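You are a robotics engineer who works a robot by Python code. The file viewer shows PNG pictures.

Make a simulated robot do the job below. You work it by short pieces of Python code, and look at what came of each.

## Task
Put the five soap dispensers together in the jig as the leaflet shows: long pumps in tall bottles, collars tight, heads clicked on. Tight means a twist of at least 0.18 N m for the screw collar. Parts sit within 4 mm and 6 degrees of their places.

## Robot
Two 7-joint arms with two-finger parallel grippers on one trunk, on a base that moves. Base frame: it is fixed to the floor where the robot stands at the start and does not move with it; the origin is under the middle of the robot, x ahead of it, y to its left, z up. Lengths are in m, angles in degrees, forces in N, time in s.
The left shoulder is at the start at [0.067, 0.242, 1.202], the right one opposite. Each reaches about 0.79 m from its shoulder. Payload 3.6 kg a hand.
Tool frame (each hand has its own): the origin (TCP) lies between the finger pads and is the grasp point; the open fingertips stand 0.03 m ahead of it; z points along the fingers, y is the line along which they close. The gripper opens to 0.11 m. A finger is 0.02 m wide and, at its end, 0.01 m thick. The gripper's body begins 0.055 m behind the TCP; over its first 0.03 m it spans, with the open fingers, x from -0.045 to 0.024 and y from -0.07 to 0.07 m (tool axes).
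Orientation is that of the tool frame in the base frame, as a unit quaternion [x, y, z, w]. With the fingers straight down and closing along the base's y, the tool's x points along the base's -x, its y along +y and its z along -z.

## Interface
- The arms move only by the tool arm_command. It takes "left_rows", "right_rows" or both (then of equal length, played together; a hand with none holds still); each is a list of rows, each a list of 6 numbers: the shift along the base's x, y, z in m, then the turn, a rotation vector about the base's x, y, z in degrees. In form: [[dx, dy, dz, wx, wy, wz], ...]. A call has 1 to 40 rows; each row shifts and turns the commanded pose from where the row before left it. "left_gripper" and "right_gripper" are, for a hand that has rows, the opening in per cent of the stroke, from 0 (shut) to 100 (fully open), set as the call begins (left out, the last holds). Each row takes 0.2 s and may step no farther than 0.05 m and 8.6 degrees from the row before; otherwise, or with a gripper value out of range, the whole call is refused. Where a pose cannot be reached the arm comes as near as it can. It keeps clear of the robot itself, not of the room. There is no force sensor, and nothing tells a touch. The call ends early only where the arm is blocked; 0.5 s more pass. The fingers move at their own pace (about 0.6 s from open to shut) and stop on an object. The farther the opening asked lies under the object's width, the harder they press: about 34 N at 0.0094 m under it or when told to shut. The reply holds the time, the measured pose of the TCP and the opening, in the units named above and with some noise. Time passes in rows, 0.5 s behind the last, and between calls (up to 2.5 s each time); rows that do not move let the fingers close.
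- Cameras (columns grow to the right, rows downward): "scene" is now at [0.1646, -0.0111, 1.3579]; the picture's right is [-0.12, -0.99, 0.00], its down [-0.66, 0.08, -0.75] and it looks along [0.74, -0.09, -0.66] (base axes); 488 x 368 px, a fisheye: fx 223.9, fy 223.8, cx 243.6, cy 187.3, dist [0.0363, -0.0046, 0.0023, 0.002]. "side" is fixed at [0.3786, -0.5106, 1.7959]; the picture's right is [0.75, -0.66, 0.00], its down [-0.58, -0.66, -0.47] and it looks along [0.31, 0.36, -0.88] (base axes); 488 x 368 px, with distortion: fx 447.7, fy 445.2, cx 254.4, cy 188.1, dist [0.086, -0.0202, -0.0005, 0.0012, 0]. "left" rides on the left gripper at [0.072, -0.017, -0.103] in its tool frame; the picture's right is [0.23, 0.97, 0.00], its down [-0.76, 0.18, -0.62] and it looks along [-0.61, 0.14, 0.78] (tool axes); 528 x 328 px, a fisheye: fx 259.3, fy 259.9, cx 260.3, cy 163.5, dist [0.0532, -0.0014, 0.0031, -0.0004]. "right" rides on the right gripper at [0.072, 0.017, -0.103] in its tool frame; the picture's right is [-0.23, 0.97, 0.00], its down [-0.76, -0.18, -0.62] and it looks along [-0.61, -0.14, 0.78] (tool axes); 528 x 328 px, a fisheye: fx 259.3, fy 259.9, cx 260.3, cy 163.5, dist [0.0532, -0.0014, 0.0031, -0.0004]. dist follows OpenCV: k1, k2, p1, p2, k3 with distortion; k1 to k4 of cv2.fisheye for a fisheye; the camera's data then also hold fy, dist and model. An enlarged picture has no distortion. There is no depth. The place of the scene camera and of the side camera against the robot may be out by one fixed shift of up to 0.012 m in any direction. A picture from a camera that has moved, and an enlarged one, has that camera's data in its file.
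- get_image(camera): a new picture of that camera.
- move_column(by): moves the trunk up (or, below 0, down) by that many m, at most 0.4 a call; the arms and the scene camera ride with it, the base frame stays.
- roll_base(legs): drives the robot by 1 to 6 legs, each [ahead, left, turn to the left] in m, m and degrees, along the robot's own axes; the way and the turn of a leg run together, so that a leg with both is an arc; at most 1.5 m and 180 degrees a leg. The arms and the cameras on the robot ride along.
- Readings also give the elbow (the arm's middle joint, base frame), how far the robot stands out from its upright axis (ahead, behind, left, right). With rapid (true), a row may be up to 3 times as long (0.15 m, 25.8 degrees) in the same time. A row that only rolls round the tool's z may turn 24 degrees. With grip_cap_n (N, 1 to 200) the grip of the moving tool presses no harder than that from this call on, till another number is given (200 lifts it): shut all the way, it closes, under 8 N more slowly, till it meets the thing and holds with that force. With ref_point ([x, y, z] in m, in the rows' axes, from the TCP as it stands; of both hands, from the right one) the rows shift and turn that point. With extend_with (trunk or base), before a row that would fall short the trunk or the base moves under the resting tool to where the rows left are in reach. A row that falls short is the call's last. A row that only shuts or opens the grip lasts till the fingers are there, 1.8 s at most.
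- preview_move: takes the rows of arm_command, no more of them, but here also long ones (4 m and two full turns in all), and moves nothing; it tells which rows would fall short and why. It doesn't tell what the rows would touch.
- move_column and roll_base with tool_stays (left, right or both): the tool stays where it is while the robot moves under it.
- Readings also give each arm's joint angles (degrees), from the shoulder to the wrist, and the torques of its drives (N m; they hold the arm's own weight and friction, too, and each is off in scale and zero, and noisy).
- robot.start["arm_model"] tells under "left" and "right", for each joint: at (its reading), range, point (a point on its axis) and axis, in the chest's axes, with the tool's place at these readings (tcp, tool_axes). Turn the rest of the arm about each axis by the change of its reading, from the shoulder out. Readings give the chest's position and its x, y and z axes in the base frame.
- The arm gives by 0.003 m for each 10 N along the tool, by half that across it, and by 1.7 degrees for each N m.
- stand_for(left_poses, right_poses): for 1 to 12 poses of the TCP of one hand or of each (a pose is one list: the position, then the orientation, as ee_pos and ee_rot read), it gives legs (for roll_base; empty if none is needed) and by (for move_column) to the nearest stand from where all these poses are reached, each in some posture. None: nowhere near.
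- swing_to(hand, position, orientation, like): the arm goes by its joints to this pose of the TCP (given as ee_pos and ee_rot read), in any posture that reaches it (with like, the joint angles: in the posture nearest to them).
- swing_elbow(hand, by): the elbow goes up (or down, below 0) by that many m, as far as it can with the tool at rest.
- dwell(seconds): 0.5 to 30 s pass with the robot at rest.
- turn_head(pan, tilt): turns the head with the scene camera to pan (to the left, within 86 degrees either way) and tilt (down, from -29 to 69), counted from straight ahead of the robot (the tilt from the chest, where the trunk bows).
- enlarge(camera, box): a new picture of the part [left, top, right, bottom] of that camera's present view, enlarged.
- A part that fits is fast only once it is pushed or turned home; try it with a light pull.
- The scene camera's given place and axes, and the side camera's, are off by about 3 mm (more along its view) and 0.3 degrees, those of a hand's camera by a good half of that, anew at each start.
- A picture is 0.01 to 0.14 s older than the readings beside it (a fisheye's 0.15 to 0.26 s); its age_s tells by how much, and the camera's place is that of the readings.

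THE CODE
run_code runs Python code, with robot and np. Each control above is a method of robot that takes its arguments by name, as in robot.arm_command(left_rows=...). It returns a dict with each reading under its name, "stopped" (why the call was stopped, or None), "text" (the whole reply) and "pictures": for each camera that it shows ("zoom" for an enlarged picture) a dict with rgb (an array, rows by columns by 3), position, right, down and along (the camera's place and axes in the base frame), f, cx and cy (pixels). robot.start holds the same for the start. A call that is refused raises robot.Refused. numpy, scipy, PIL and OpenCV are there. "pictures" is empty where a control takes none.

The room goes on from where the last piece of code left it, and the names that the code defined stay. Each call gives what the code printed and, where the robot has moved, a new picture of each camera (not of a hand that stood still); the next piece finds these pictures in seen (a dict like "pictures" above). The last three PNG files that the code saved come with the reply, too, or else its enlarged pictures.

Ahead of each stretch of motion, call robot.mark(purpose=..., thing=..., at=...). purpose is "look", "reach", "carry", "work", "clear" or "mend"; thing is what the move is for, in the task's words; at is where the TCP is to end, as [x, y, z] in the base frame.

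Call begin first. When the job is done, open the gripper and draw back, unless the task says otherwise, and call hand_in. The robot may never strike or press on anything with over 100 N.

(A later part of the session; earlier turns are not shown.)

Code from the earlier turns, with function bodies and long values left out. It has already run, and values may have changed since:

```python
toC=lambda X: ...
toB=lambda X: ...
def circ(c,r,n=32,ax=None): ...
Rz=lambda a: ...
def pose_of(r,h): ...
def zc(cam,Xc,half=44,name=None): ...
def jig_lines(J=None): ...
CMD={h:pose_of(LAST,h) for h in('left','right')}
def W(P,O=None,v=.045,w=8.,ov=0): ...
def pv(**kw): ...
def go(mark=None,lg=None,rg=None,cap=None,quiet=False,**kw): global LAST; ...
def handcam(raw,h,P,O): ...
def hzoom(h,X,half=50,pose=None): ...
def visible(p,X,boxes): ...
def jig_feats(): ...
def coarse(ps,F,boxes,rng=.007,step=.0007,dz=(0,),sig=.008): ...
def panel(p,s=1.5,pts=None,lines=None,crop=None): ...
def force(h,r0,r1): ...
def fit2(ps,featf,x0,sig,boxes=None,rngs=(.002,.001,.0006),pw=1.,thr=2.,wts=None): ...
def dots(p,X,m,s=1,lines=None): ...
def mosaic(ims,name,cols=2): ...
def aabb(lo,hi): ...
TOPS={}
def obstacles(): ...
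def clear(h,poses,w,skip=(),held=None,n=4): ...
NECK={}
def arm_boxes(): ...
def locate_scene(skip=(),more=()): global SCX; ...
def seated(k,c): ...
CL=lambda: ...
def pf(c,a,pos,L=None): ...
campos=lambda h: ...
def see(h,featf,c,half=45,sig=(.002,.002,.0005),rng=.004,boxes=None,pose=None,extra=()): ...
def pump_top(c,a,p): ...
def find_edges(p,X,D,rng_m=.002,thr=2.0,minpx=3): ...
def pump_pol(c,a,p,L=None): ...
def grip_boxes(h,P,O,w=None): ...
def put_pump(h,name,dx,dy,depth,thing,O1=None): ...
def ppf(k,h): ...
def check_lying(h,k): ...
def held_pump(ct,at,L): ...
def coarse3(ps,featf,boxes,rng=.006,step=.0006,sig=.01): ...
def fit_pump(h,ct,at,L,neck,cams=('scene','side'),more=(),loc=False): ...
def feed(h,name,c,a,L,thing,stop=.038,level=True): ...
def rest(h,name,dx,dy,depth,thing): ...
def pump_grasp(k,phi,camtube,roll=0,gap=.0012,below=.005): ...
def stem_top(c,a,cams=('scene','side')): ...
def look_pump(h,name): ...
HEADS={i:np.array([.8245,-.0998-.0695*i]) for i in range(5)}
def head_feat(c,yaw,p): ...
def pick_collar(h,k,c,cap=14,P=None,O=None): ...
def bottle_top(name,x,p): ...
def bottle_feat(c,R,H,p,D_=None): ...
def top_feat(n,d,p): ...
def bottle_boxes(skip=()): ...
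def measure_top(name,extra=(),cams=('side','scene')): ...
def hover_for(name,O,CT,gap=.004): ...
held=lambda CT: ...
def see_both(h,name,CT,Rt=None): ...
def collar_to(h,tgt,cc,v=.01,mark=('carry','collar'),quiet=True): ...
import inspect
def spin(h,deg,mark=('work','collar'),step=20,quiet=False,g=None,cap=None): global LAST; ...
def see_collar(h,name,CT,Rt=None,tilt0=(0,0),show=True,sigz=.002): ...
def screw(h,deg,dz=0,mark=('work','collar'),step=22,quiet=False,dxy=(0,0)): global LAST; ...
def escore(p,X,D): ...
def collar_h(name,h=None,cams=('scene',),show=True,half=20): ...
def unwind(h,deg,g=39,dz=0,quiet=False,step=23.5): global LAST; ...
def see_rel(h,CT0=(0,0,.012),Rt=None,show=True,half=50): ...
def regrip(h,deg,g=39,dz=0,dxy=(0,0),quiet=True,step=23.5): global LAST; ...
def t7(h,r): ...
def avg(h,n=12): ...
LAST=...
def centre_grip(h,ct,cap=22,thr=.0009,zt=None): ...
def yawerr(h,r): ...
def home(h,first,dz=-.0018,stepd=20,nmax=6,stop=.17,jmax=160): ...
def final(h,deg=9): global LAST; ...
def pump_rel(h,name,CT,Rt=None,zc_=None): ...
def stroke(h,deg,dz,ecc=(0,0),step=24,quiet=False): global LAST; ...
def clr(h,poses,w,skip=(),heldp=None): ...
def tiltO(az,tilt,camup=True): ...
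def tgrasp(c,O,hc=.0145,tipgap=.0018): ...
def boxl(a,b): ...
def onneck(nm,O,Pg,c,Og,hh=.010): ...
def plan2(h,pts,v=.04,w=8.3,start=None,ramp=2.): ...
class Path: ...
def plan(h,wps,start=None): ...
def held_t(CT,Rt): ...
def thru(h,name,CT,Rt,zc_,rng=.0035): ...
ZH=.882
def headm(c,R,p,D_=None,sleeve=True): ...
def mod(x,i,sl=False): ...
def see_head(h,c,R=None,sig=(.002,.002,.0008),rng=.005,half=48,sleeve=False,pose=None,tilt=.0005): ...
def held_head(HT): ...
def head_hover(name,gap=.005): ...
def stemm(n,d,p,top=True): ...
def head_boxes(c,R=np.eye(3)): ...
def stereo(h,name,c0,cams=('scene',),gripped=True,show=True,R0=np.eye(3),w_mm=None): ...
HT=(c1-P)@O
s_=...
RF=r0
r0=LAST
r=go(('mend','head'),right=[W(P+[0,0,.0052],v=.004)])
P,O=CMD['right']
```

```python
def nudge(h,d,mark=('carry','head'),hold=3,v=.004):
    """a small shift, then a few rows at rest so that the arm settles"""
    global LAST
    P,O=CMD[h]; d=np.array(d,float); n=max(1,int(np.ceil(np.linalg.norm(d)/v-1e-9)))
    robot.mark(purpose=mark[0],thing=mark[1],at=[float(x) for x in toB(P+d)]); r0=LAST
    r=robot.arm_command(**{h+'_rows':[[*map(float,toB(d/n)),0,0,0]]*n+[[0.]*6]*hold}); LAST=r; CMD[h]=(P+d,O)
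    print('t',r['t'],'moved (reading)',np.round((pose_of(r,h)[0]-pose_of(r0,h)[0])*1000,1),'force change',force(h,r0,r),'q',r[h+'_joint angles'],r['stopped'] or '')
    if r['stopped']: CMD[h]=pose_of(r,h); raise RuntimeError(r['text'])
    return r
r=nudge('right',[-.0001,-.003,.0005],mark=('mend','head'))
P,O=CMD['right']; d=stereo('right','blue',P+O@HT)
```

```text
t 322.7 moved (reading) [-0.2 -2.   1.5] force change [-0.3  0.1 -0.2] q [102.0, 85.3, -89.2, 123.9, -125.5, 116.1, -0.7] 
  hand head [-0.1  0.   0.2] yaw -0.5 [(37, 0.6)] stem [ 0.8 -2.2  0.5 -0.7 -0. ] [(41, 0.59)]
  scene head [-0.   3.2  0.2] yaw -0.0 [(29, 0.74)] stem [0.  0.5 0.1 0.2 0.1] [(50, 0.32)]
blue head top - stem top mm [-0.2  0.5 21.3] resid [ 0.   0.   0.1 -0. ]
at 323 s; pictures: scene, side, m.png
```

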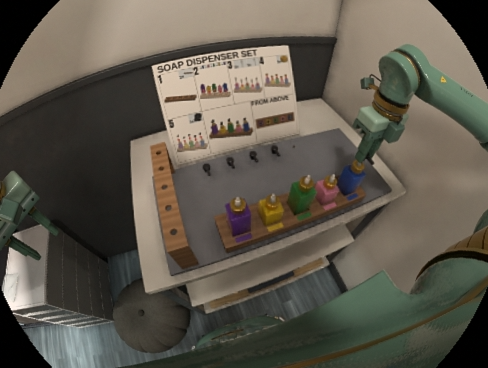

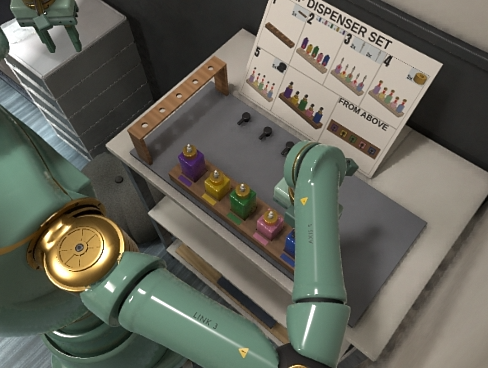

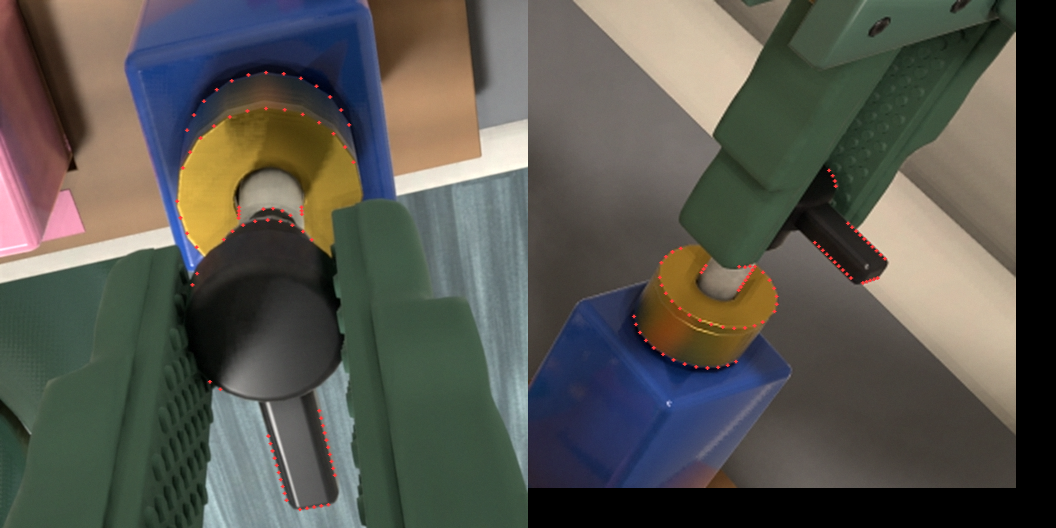

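```python
r=nudge('right',[.0001,-.0003,-.005],hold=1,v=.003); print(force('right',RF,r))
P,O=CMD['right']; d=stereo('right','blue',P+O@HT)
```

```text
t 323.4 moved (reading) [ 0.9 -1.6 -4. ] force change [-0.3 -0.1  5.1] q [101.5, 85.3, -89.4, 123.7, -125.5, 115.4, -0.5] 
[-0.1  0.5  4.7]
  hand head [-0.  -0.   0.3] yaw -0.6 [(37, 0.66)] stem [ 1.2 -2.1 -0.  -0.3 -0.1] [(33, 0.57)]
  scene head [ 1.4 -0.3  0.7] yaw 0.1 [(29, 0.7)] stem [-0.3  0.5  0.1  0.2  0.1] [(45, 0.4)]
blue head top - stem top mm [ 0.4 -0.3 18.9] resid [-0.1 -0.1 -0.2  0.1]
at 323 s; pictures: scene, side, m.png
```

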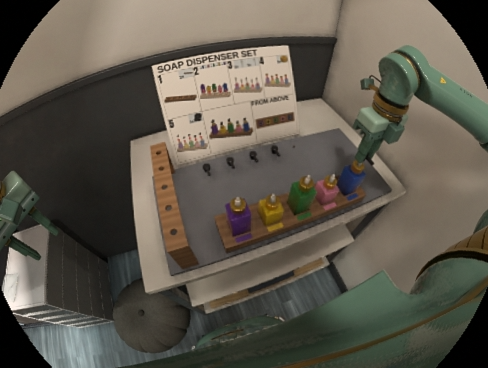

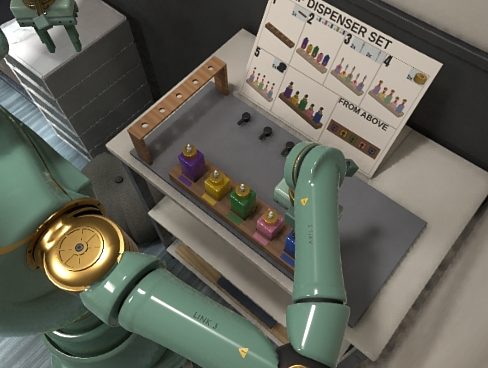

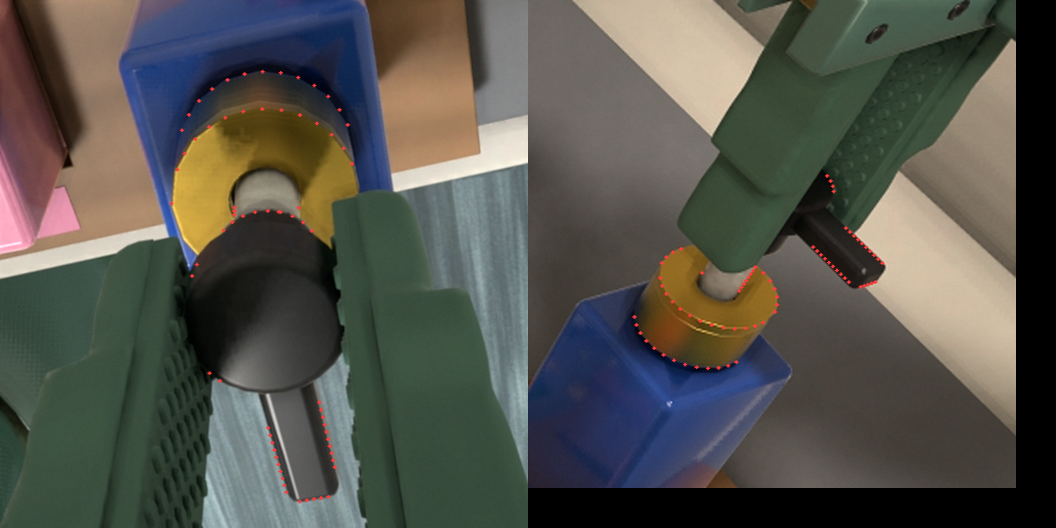

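```python
r=nudge('right',[0,0,-.004],mark=('work','head'),hold=1,v=.002); print(force('right',RF,r))
P,O=CMD['right']; d=stereo('right','blue',NECK['blue']+[0,0,.0245+.016])
```

```text
t 324.1 moved (reading) [-0.4 -0.7 -0.6] force change [-0.6  0.2  3.7] q [101.1, 85.3, -89.5, 123.6, -125.5, 114.7, -0.2] 
[-0.7  0.7  8.4]
  hand head [ 0.4 -1.9 -2.7] yaw 0.0 [(38, 0.91)] stem [ 1.7 -2.2 -0.2  0.1  0.4] [(27, 1.02)]
  scene head [ 1.  -0.6  0.6] yaw 0.0 [(28, 0.79)] stem [0.1 0.3 0.1 0.2 0.1] [(37, 0.37)]
blue head top - stem top mm [ 0.5 -0.6 16.8] resid [-0.  -0.  -0.1  0. ]
at 324 s; pictures: scene, side, m.png
```

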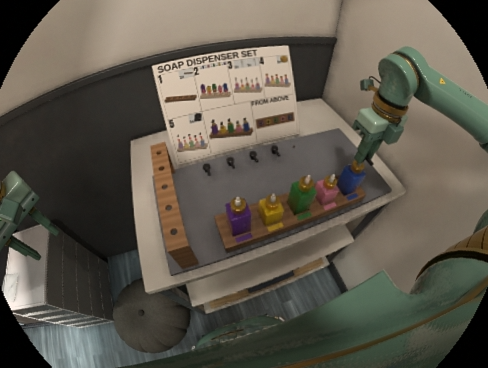

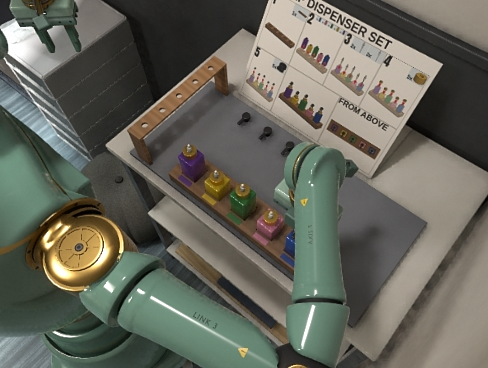

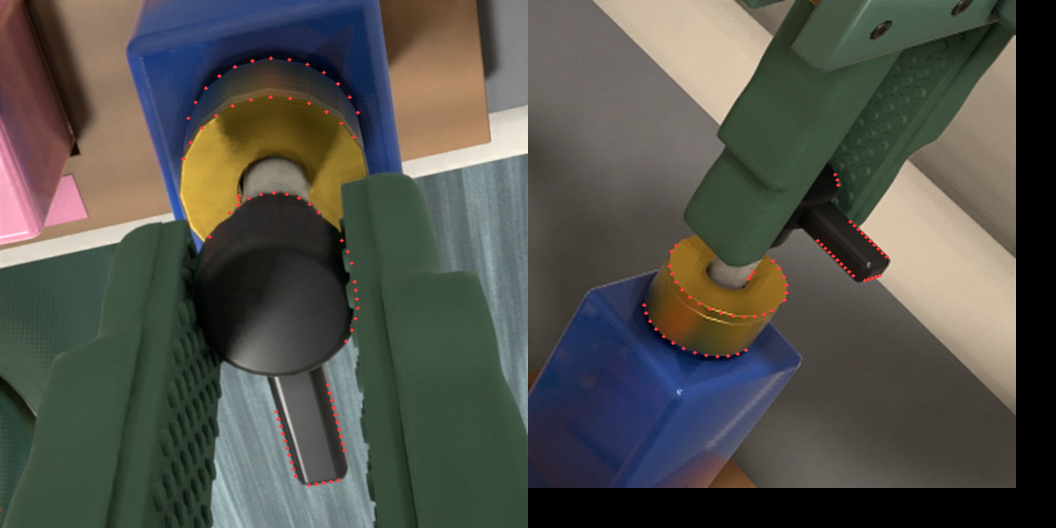

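```python
r=nudge('right',[0,0,-.006],mark=('work','head'),hold=1,v=.002); print(force('right',RF,r))
P,O=CMD['right']; d=stereo('right','blue',NECK['blue']+[0,0,.0245+.0135])
```

```text
t 325.3 moved (reading) [ 0.5  0.9 -5.7] force change [ 0.4 -1.   5.8] q [100.5, 85.4, -89.6, 123.8, -125.5, 113.7, 0.5] 
[-0.3 -0.4 14.3]
  hand head [ 1.7 -1.2 -1.6] yaw 3.0 [(28, 1.55)] stem [ 2.  -2.3 -0.3  0.   0. ] [(24, 1.21)]
  scene head [-0.3  2.4  0.1] yaw -0.2 [(28, 0.6)] stem [0.  0.8 0.  0.  0. ] [(37, 0.42)]
blue head top - stem top mm [ 0.1  1.  13. ] resid [-0.1 -0.  -0.1  0. ]
at 325 s; pictures: scene, right, side, m.png
```

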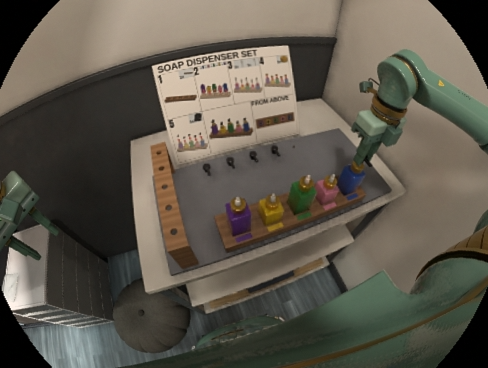

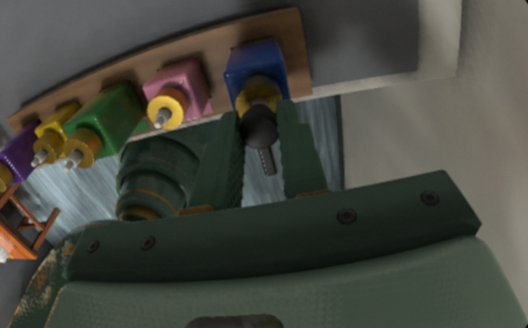

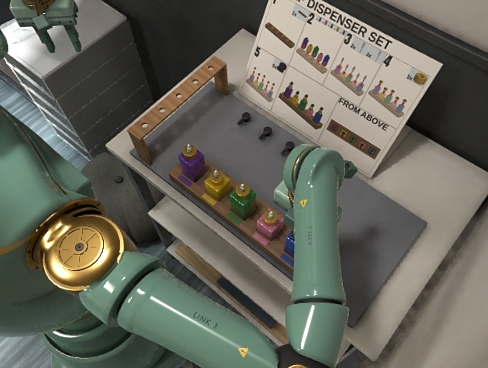

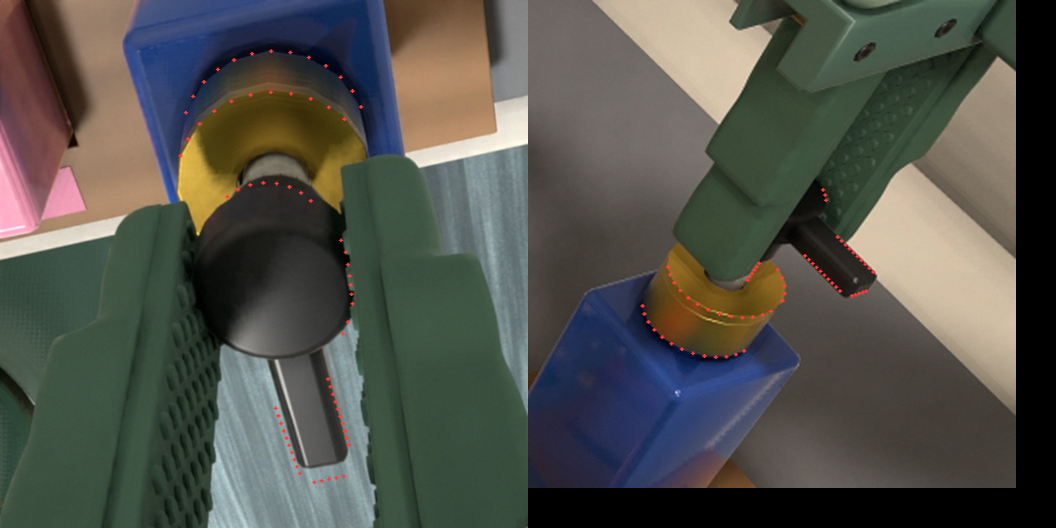

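```python
def stereo(h,name,dz=None,cams=('scene',),show=True,R0=np.eye(3),HT_=None):
    """offset of the held head's top from the stem's top; dz: guess of its height for the fixed cameras"""
    n=NECK[name]; P,O=CMD[h]; ch=P+O@(HT if HT_ is None else HT_); cs=ch.copy() if dz is None else n+[0,0,.0245+dz]
    views=[('hand',handcam(hzoom(h,(n+ch)/2+[-.004,0,0],62),h,P,O),ch)]+[(cam,zc(cam,(n+cs)/2+[-.006,0,.0],16 if cam=='scene' else 22),cs) for cam in cams]
    out=[]; ims=[]
    for cam,p,c0 in views:
        gb=[(c+c0-ch,R,hf) for c,R,hf in grip_boxes(h,P,O)]; n0=n+(ch-cs if cam=='hand' else 0)
        X,D,m=stemm(n0,[0,0],p); s=n0-n+coarse([p],[(X[m],D[m])],gb+head_boxes(c0),rng=.007,step=.0004)
        X,D,m=headm(c0,R0,p,sleeve=cam=='hand'); t=coarse([p],[(X[m],D[m,:3])],gb,rng=.002 if cam=='hand' else .006,step=.0004)
        gbs=[(c+t,R,hf) for c,R,hf in gb]
        x,ih=fit2([p],lambda x,p:headm(c0+x[:3],Rz(np.degrees(x[3]))@R0,p,sleeve=cam=='hand'),np.r_[t,0],[.002,.002,.001,.01 if cam!='hand' else .03],boxes=gbs,rngs=(.001,.0006,.0004))
        bx=gbs+head_boxes(c0+x[:3])
        y,is_=fit2([p],lambda y,p:stemm(n+y[:3],y[3:],p),np.r_[s,0,0],[.002,.002,.0005,.0004,.0004],boxes=bx,rngs=(.001,.0006,.0004))
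        hc=c0+x[:3]; top=n+y[:3]+[y[3],y[4],.0245]; out.append((cam,toC(p['position']),hc,top))
        X,D,m=headm(hc,Rz(np.degrees(x[3]))@R0,p,sleeve=cam=='hand'); X2,D2,m2=stemm(n+y[:3],y[3:],p)
        q=dict(p); q['rgb']=np.clip(np.asarray(p['rgb'],float)*1.5,0,255).astype(np.uint8)
        ims.append(dots(q,np.r_[X,X2],np.r_[m&visible(p,X,gbs),m2&visible(p,X2,bx)])); print(' ',cam,'head',np.round(x[:3]*1000,1),'yaw',round(np.degrees(x[3]),1),ih,'stem',np.round(y*1000,1),is_)
    A_=[];b_=[]
    for cam,cp,hc,top in out:
        v=(hc-cp)/np.linalg.norm(hc-cp); e1=np.cross(v,[0,0,1.]); e1/=np.linalg.norm(e1); e2=np.cross(v,e1); wt=2. if cam=='hand' else 1.
        for e in(e1,e2): A_.append(e*wt); b_.append(e@(hc-top)*wt)
    d=np.linalg.lstsq(np.array(A_),np.array(b_),rcond=None)[0]
    print(name,'head top - stem top mm',np.round(d*1000,1),'resid',np.round((np.array(A_)@d-b_)*1000,1))
    if show: mosaic(ims,'m',3)
    return d
d=stereo('right','blue',.013,show=False)
r=nudge('right',[0,0,-.004],mark=('work','head'),hold=1,v=.002); print(force('right',RF,r))
d=stereo('right','blue',.012)
```

```text
hand head [-0.2 -0.   0.1] yaw -0.6 [(37, 0.65)] stem [-0.1 -1.8 -6.5  0.   0. ] [(25, 0.53)]
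  scene head [-0.1  1.9  0.3] yaw -0.3 [(29, 0.58)] stem [ 0.   0.8  0.  -0.  -0. ] [(38, 0.45)]
blue head top - stem top mm [-0.1 -0.2 12.7] resid [ 0.3  0.2  0.6 -0.3]
t 325.9 moved (reading) [-0.4  0.1 -0.2] force change [ 1.7 -0.7  7.5] q [100.3, 85.6, -89.5, 124.0, -125.6, 113.3, 0.7] 
[ 1.3 -1.  21.8]
  hand head [-0.1 -0.1  0.3] yaw -0.6 [(37, 0.62)] stem [ 0.1 -1.9 -9.6  0.   0. ] [(25, 0.54)]
  scene head [0.3 1.4 0.3] yaw -0.3 [(29, 0.53)] stem [ 0.2  1.1  0.1 -0.  -0. ] [(37, 0.38)]
blue head top - stem top mm [-0.1 -0.2 12.3] resid [ 0.2  0.2  0.5 -0.2]
at 326 s; pictures: scene, side, m.png
```

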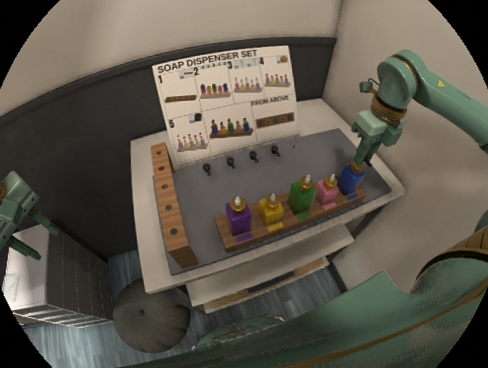

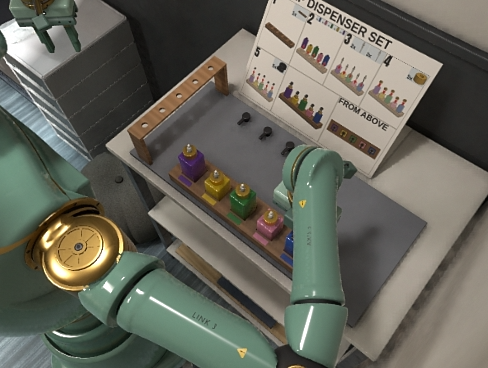

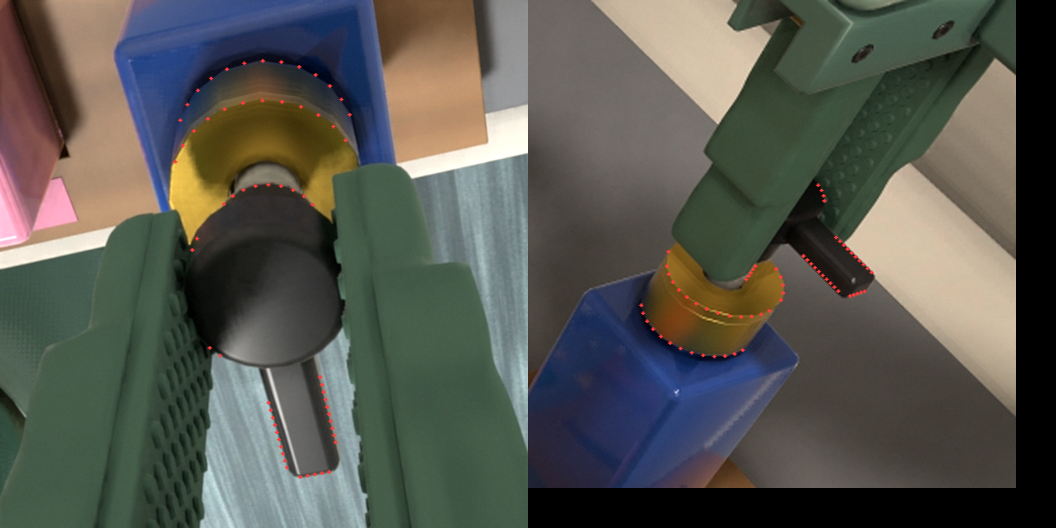

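```python
r=nudge('right',[0,0,-.0035],mark=('work','head'),hold=1,v=.002); print(force('right',RF,r))
d=stereo('right','blue',.012)
```

```text
t 326.6 moved (reading) [ 0.3 -0.  -0.2] force change [-3.8 -2.1 11.6] q [100.1, 85.6, -89.5, 123.9, -125.7, 113.0, 0.7] 
[-2.6 -3.  33.4]
  hand head [-0.1 -0.1  0.3] yaw -0.6 [(37, 0.65)] stem [ -0.1  -1.9 -13.2   0.    0. ] [(25, 0.63)]
  scene head [0.5 1.5 0.3] yaw -0.4 [(29, 0.54)] stem [ 0.4  1.1  0.  -0.  -0. ] [(37, 0.39)]
blue head top - stem top mm [-0.1 -0.2 12.1] resid [ 0.2  0.1  0.4 -0.2]
at 327 s; pictures: scene, side, m.png
```

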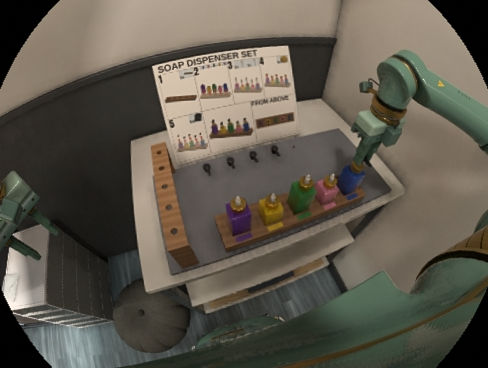

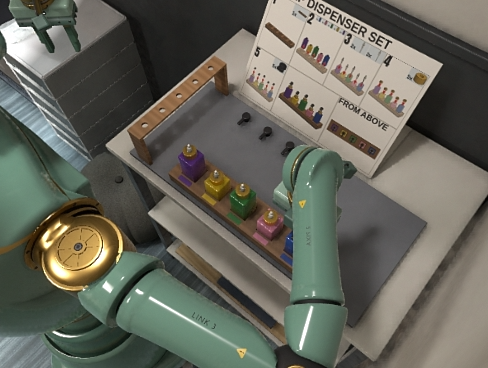

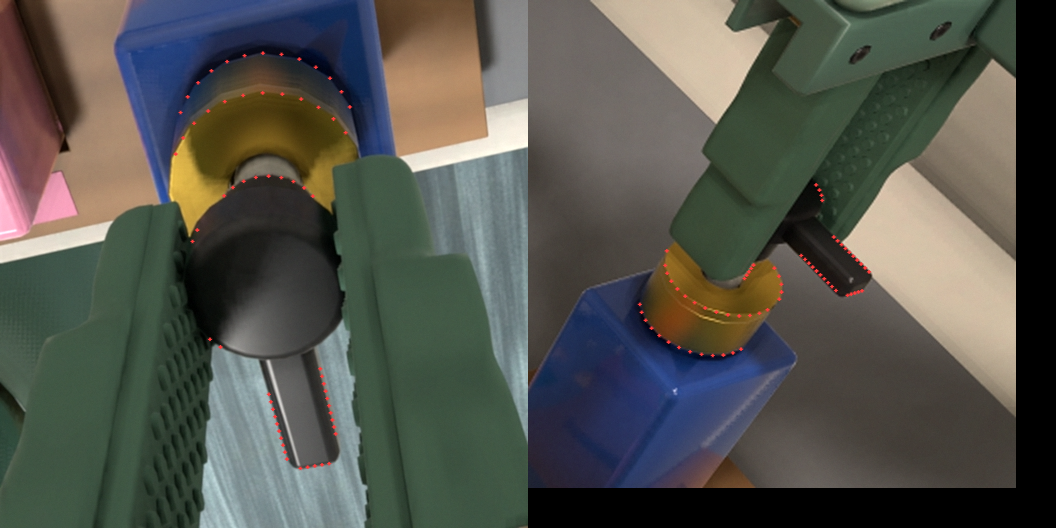

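```python
r=nudge('right',[0,0,.0163],mark=('work','head'),hold=1,v=.0055); print(force('right',RF,r))
d=stereo('right','blue',.014)
def lifted(name):
    """how far the bottle's top stands above its seat, from the head camera (the jig is the reference)"""
    n=NECK[name]; p=zc('scene',n+[0,0,-.03],34); F=jig_feats(); bx=bottle_boxes(())+grip_boxes('right',*CMD['right'])
    X=np.concatenate([f[0] for f in F]); D=np.concatenate([f[1] for f in F]); 
    return panel(p,1.2,lines=jig_lines()+[circ(n+[0,0,.0045],.0149),circ(n+[0,0,-.0115],.0149)])
mosaic([lifted('blue')],'m2')
```

```text
t 327.6 moved (reading) [ 0.2 -0.3  3.3] force change [  2.7   4.3 -33.4] q [100.5, 85.5, -88.8, 124.0, -125.5, 114.9, -0.2] 
[0.6 1.1 0.1]
  hand head [-0.2 -0.1  0.5] yaw -0.8 [(36, 0.63)] stem [-0.3 -1.6  1.5  0.   0. ] [(25, 0.66)]
  scene head [-0.7  1.1  0.2] yaw -0.1 [(29, 1.11)] stem [-0.3 -0.8  0.1  0.1  0.1] [(38, 0.44)]
blue head top - stem top mm [-0.3 -0.2 13.2] resid [ 0.4  0.3  0.8 -0.4]
at 328 s; pictures: scene, right, side, m.png, m2.png
```

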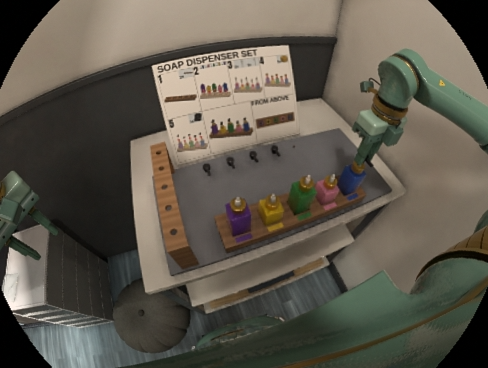

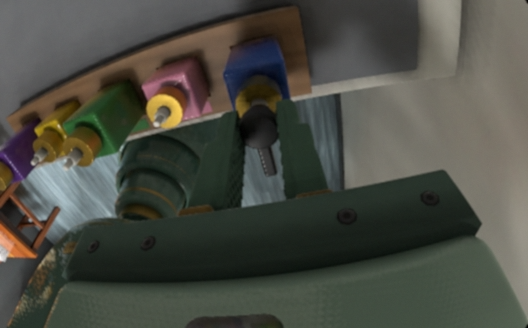

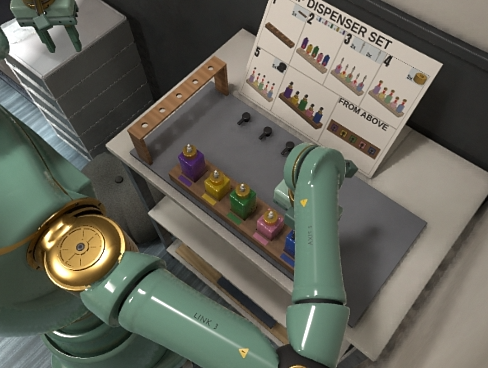

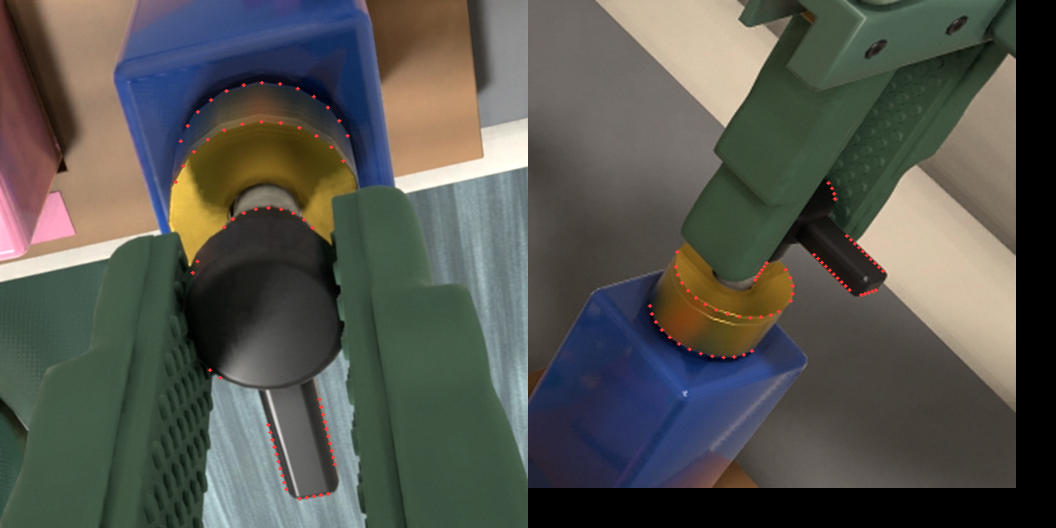

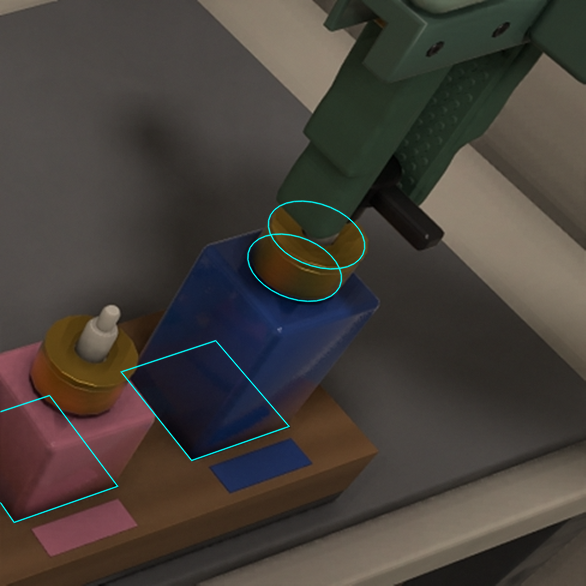

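```python
r=nudge('right',[0,0,-.0018],mark=('clear','head'),hold=0)
ra=go(('clear','head'),rg=33,right=[],quiet=True)
TOPS['blue']=(.011,.038); _obst=obstacles
def obstacles():
    B=_obst()
    for k in CAPPED: n=NECK[k]; B[k+'_spout']=aabb(n+[-.033,-.004,.029],n+[0,.004,.036])
    return B
CAPPED=['blue']
CMD['right']=((pose_of(r,'right')[0]+pose_of(ra,'right')[0])/2,CMD['right'][1]); P,O=CMD['right']; print(P)
def to_head(i):
    P,O=CMD['right']; hv=np.array([HEADS[i][0]-.004,HEADS[i][1],.925]); z1=max(P[2]+.036,1.03)
    pa=Path([([P[0],P[1],z1],None),([.70,(2*P[1]+hv[1])/3,z1-.003],None),(hv+[-.012,0,.04],None),(hv,None)],v=.042)
    rows,poses=plan('right',pa); print(len(rows)); m=clear('right',poses[1:],33,n=5); assert m>.003
    assert 'every row' in pv(right=pa)['text']
    return go(('reach','head'),right=pa)
to_head(3)
cH=np.array([*HEADS[3],ZH])+[-.004,0,0]; c1,R1,im0=see_head('right',cH)
mosaic([im0,panel(zc('scene',NECK['blue']+[0,0,.02],16),1)],'m',2)
```

```text
t 328.1 moved (reading) [-0.6 -1.3 -0.3] force change [-0.1 -0.4  0.1] q [100.2, 85.6, -88.9, 123.8, -125.5, 114.4, -0.2] 
[ 0.6107 -0.4212  1.0341]
11
clear: tip-blue_top 4 mm @0, tip-blue_spout 11 mm @0, tip-head3 14 mm @10, tip-spout3 18 mm @10, finger-blue_top 20 mm @0
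every row is in reach
rows 11 t 332.1 chest z 1.2077
right P [ 0.8195 -0.3075  0.9229] dP mm [-1.   0.8 -2.1] dR [-0.1  0.6  0.1] grip 0.033 
   q [86.1, 39.4, -88.3, 73.3, -127.3, 99.4, 3.1] tau [17.41, 0.28, 6.76, 0.71, -0.13, -0.08, -0.04] elbow [ 0.566 -0.442  1.155]
head shift mm [ 0.5 -2.6  2.1] yaw 0.0 pitch 0.0 [(46, 0.28)] in tool [ 0.5  2.6 40.9]
at 332 s; pictures: scene, right, side, m.png
```

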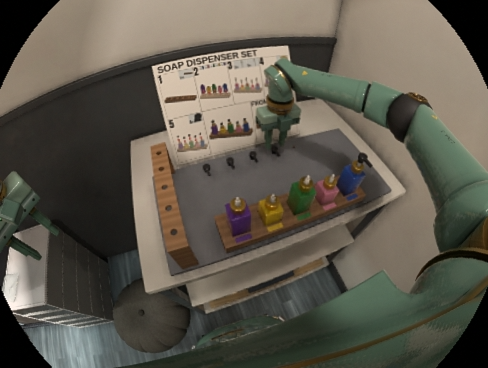

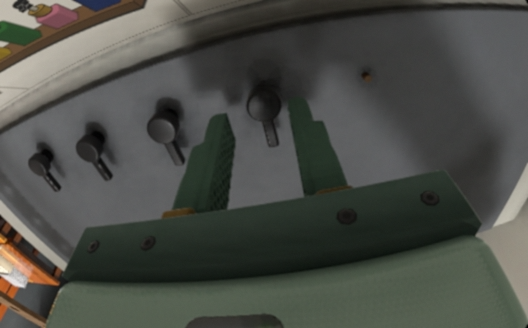

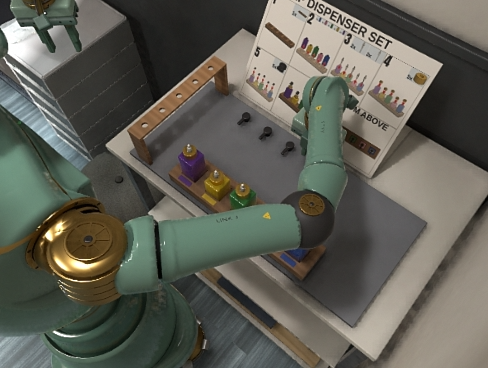

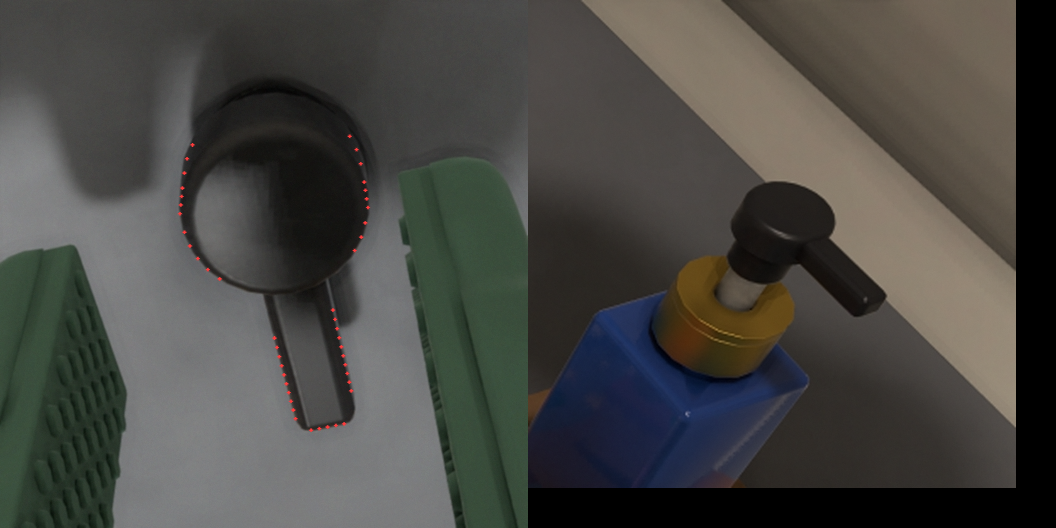

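```python
X=np.array([.8245,-.3778,.868])
mosaic([panel(hzoom('right',X,25),1),panel(zc('scene',X,10),1),panel(zc('side',X,12),1)],'m',3)
```

```text
at 332 s; pictures: m.png
```

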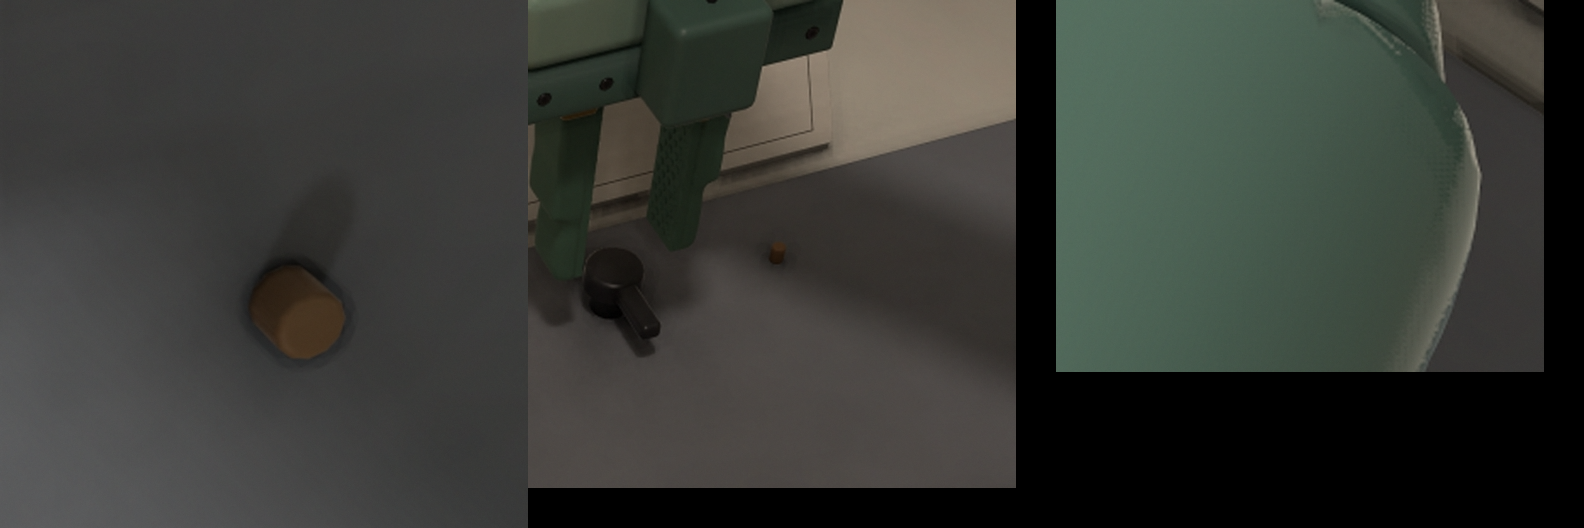

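```python
def down_to_head(c1):
    P,O=CMD['right']; r0=LAST
    r=go(('reach','head'),right=[W(c1+[0,0,.0135],v=.018)],quiet=True); print('t',r['t'],'reading',np.round(pose_of(r,'right')[0],4),'force',force('right',r0,r))
    return see_head('right',c1)
print(LAST['t'],CMD['right'][0],c1)
c2,R2,im=down_to_head(c1)
mosaic([im,panel(zc('scene',c2,11),1)],'m',2)
```

```text
332.1 [ 0.8205 -0.3083  0.925 ] [ 0.821  -0.3109  0.8841]
t 333.1 reading [ 0.8214 -0.3111  0.8948] force [ 0.2  0.5 -0.4]
head shift mm [-1.1  2.1  0.9] yaw 0.1 pitch 0.0 [(45, 0.64)] in tool [-1.1 -2.1 12.6]
at 333 s; pictures: scene, right, side, m.png
```

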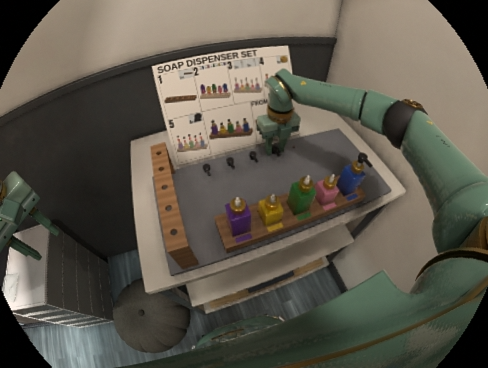

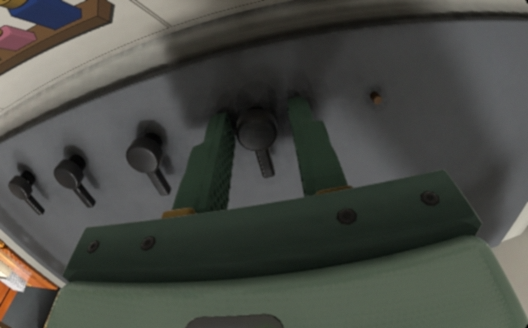

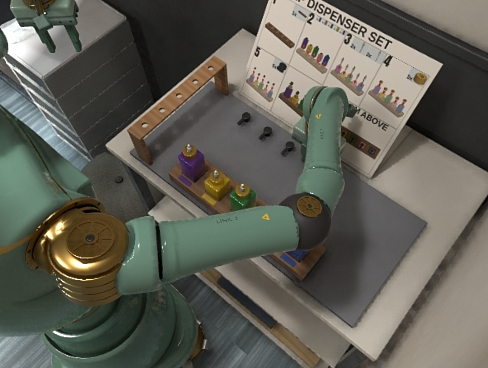

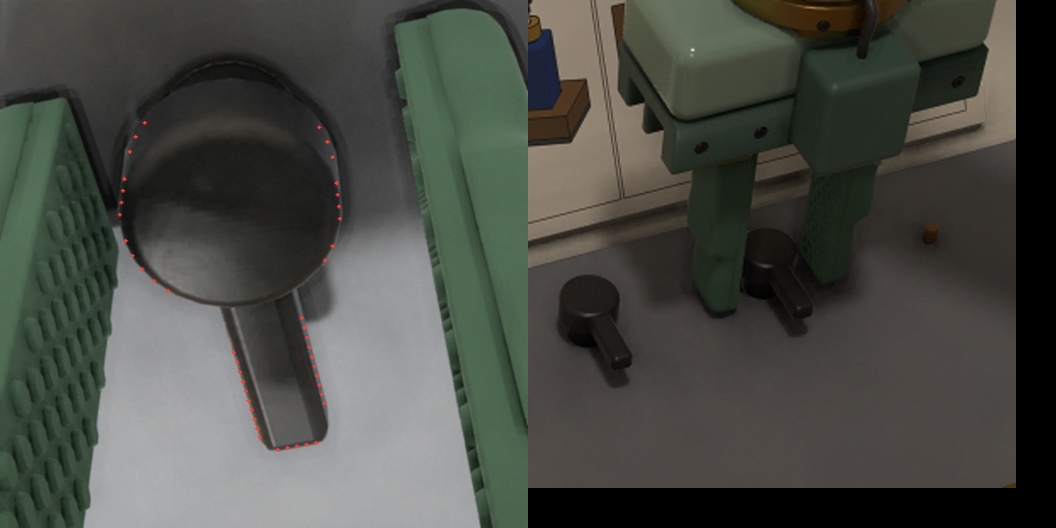

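```python
r=nudge('right',[-.0005,.002,.0005],mark=('reach','head'),hold=2)
c2,R2,im=see_head('right',c2)
P,O=CMD['right']; e=(c2-P)@O
mosaic([im],'m',2)
```

```text
t 333.7 moved (reading) [-0.2  3.3  1.6] force change [ 0.2 -0.6  0.3] q [83.1, 38.4, -88.1, 71.2, -127.5, 96.0, 3.7] 
head shift mm [ 0.9 -1.   0.6] yaw 0.0 pitch 0.0 [(47, 0.9)] in tool [ 0.3  0.9 12.5]
at 334 s; pictures: scene, side, m.png
```

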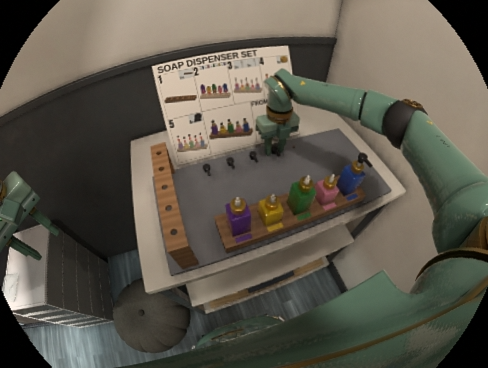

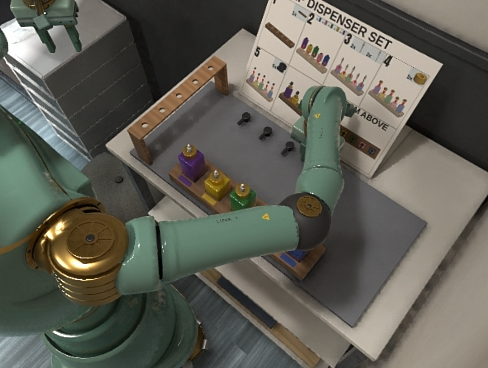

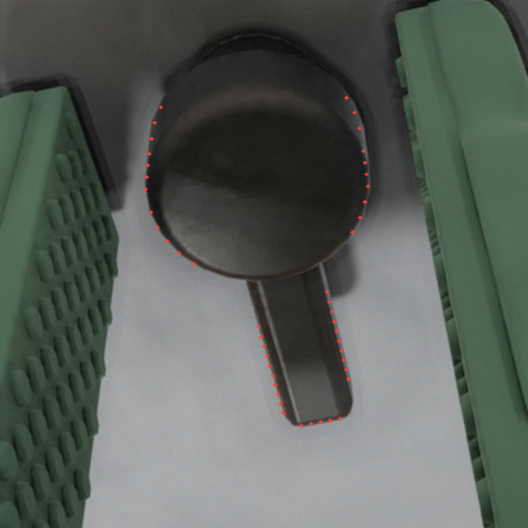

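```python
_plan2=plan2
def plan2(h,pts,hold=0,**k):
    rows,poses=_plan2(h,pts,**k); return rows+[[0.]*6]*hold,poses+[poses[-1]]*hold
def carry_head(i,name,off,gap=.004):
    global HT,RF
    r=go(('reach','head'),rg=0,cap=200,right=[],quiet=True); print('grip',r['right_grip_width']); assert .018<r['right_grip_width']<.023
    HEADS.pop(i); P,O=CMD['right']; H_=head_hover(name,gap)+off; top=max(H_[2]+.02,1.035)
    pa=Path([(P+[0,0,.022],None),([.74,(P[1]+H_[1])/2,top-.025],None),([H_[0]+.02,H_[1],top],None),(H_+[0,0,.009],None),(H_,None)],v=.04,hold=3)
    rows,poses=plan('right',pa); print(len(rows)); m=clear('right',poses[1:],22,held=held_head(HT),n=5); assert m>.002
    assert 'every row' in pv(right=pa)['text']
    RF=go(('carry','head'),right=pa)
    P,O=CMD['right']; c1,R1,im=see_head('right',P+O@HT,sleeve=True,tilt=.03); HT=(c1-P)@O
    return stereo('right',name,cams=CAMS.get(name,('scene',)))
CAMS={}
HT=np.array([.0003,0,.0125])
d=carry_head(3,'pink',np.array([-.002,-.0003,.0015]))
```

```text
grip 0.02
13
clear: held-pink_top 5 mm @9, tip-pink_top 9 mm @9, held-mat 11 mm @0, tip-mat 13 mm @0, held-pink_neck 30 mm @9
every row is in reach
rows 13 t 337.0 chest z 1.2076
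right P [ 0.6138 -0.3434  1.0162] dP mm [ 2.1  1.  -1.4] dR [-0.1  0.5  0.1] grip 0.0199 
   q [94.0, 75.0, -86.1, 129.4, -126.4, 111.5, 17.4] tau [9.57, -0.6, 6.17, -0.05, -0.11, -0.06, -0.05] elbow [ 0.422 -0.559  1.199]
head shift mm [-0.8  0.  -0.1] yaw -0.7 pitch -0.4 [(37, 0.82)] in tool [-0.5 -0.  12.6]
  hand head [-0.1  0.1 -0.3] yaw -0.6 [(37, 0.68)] stem [-3.9 -1.   0.4 -0.6 -0.4] [(41, 0.24)]
  scene head [ 4.4  1.4 -0. ] yaw -0.1 [(31, 0.21)] stem [-0.5 -0.1  0.2  0.6 -0.7] [(51, 0.23)]
pink head top - stem top mm [ 1.9  1.2 24.2] resid [ 0.1  0.1  0.3 -0.1]
at 337 s; pictures: scene, right, side, m.png
```

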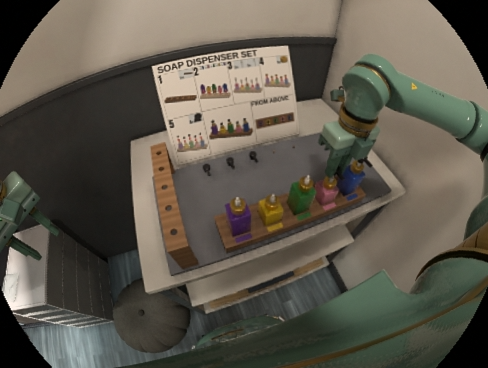

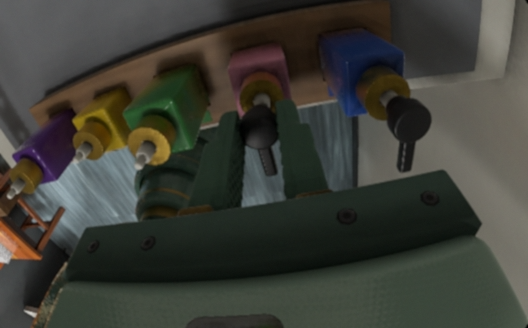

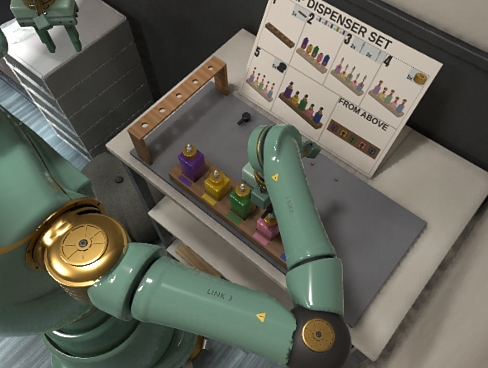

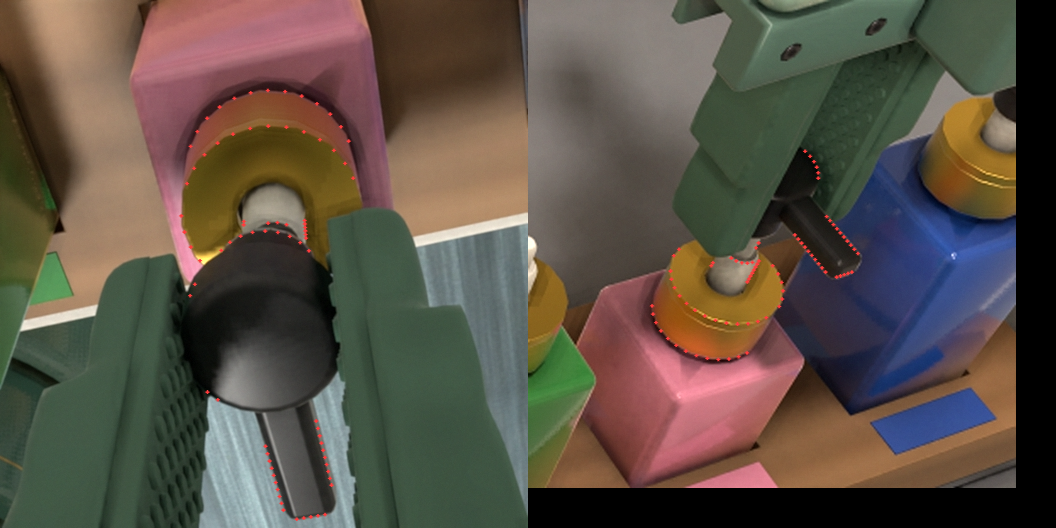

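```python
r=nudge('right',[-.0017,-.0012,-.0027],hold=3)
d=stereo('right','pink')
```

```text
t 337.9 moved (reading) [-2.   0.2 -2.2] force change [ 0.1 -0.2 -0.8] q [93.6, 75.5, -86.1, 130.0, -126.5, 111.1, 17.8] 
  hand head [-0.   0.1 -0.2] yaw -0.5 [(40, 0.7)] stem [-3.5 -1.7  0.5 -0.6 -0.1] [(41, 0.34)]
  scene head [ 4.   2.2 -0.1] yaw -0.2 [(30, 0.2)] stem [-0.5 -0.2  0.1  0.2 -0.1] [(44, 0.24)]
pink head top - stem top mm [ 0.1  0.5 21.7] resid [ 0.1  0.1  0.3 -0.1]
at 338 s; pictures: scene, side, m.png
```

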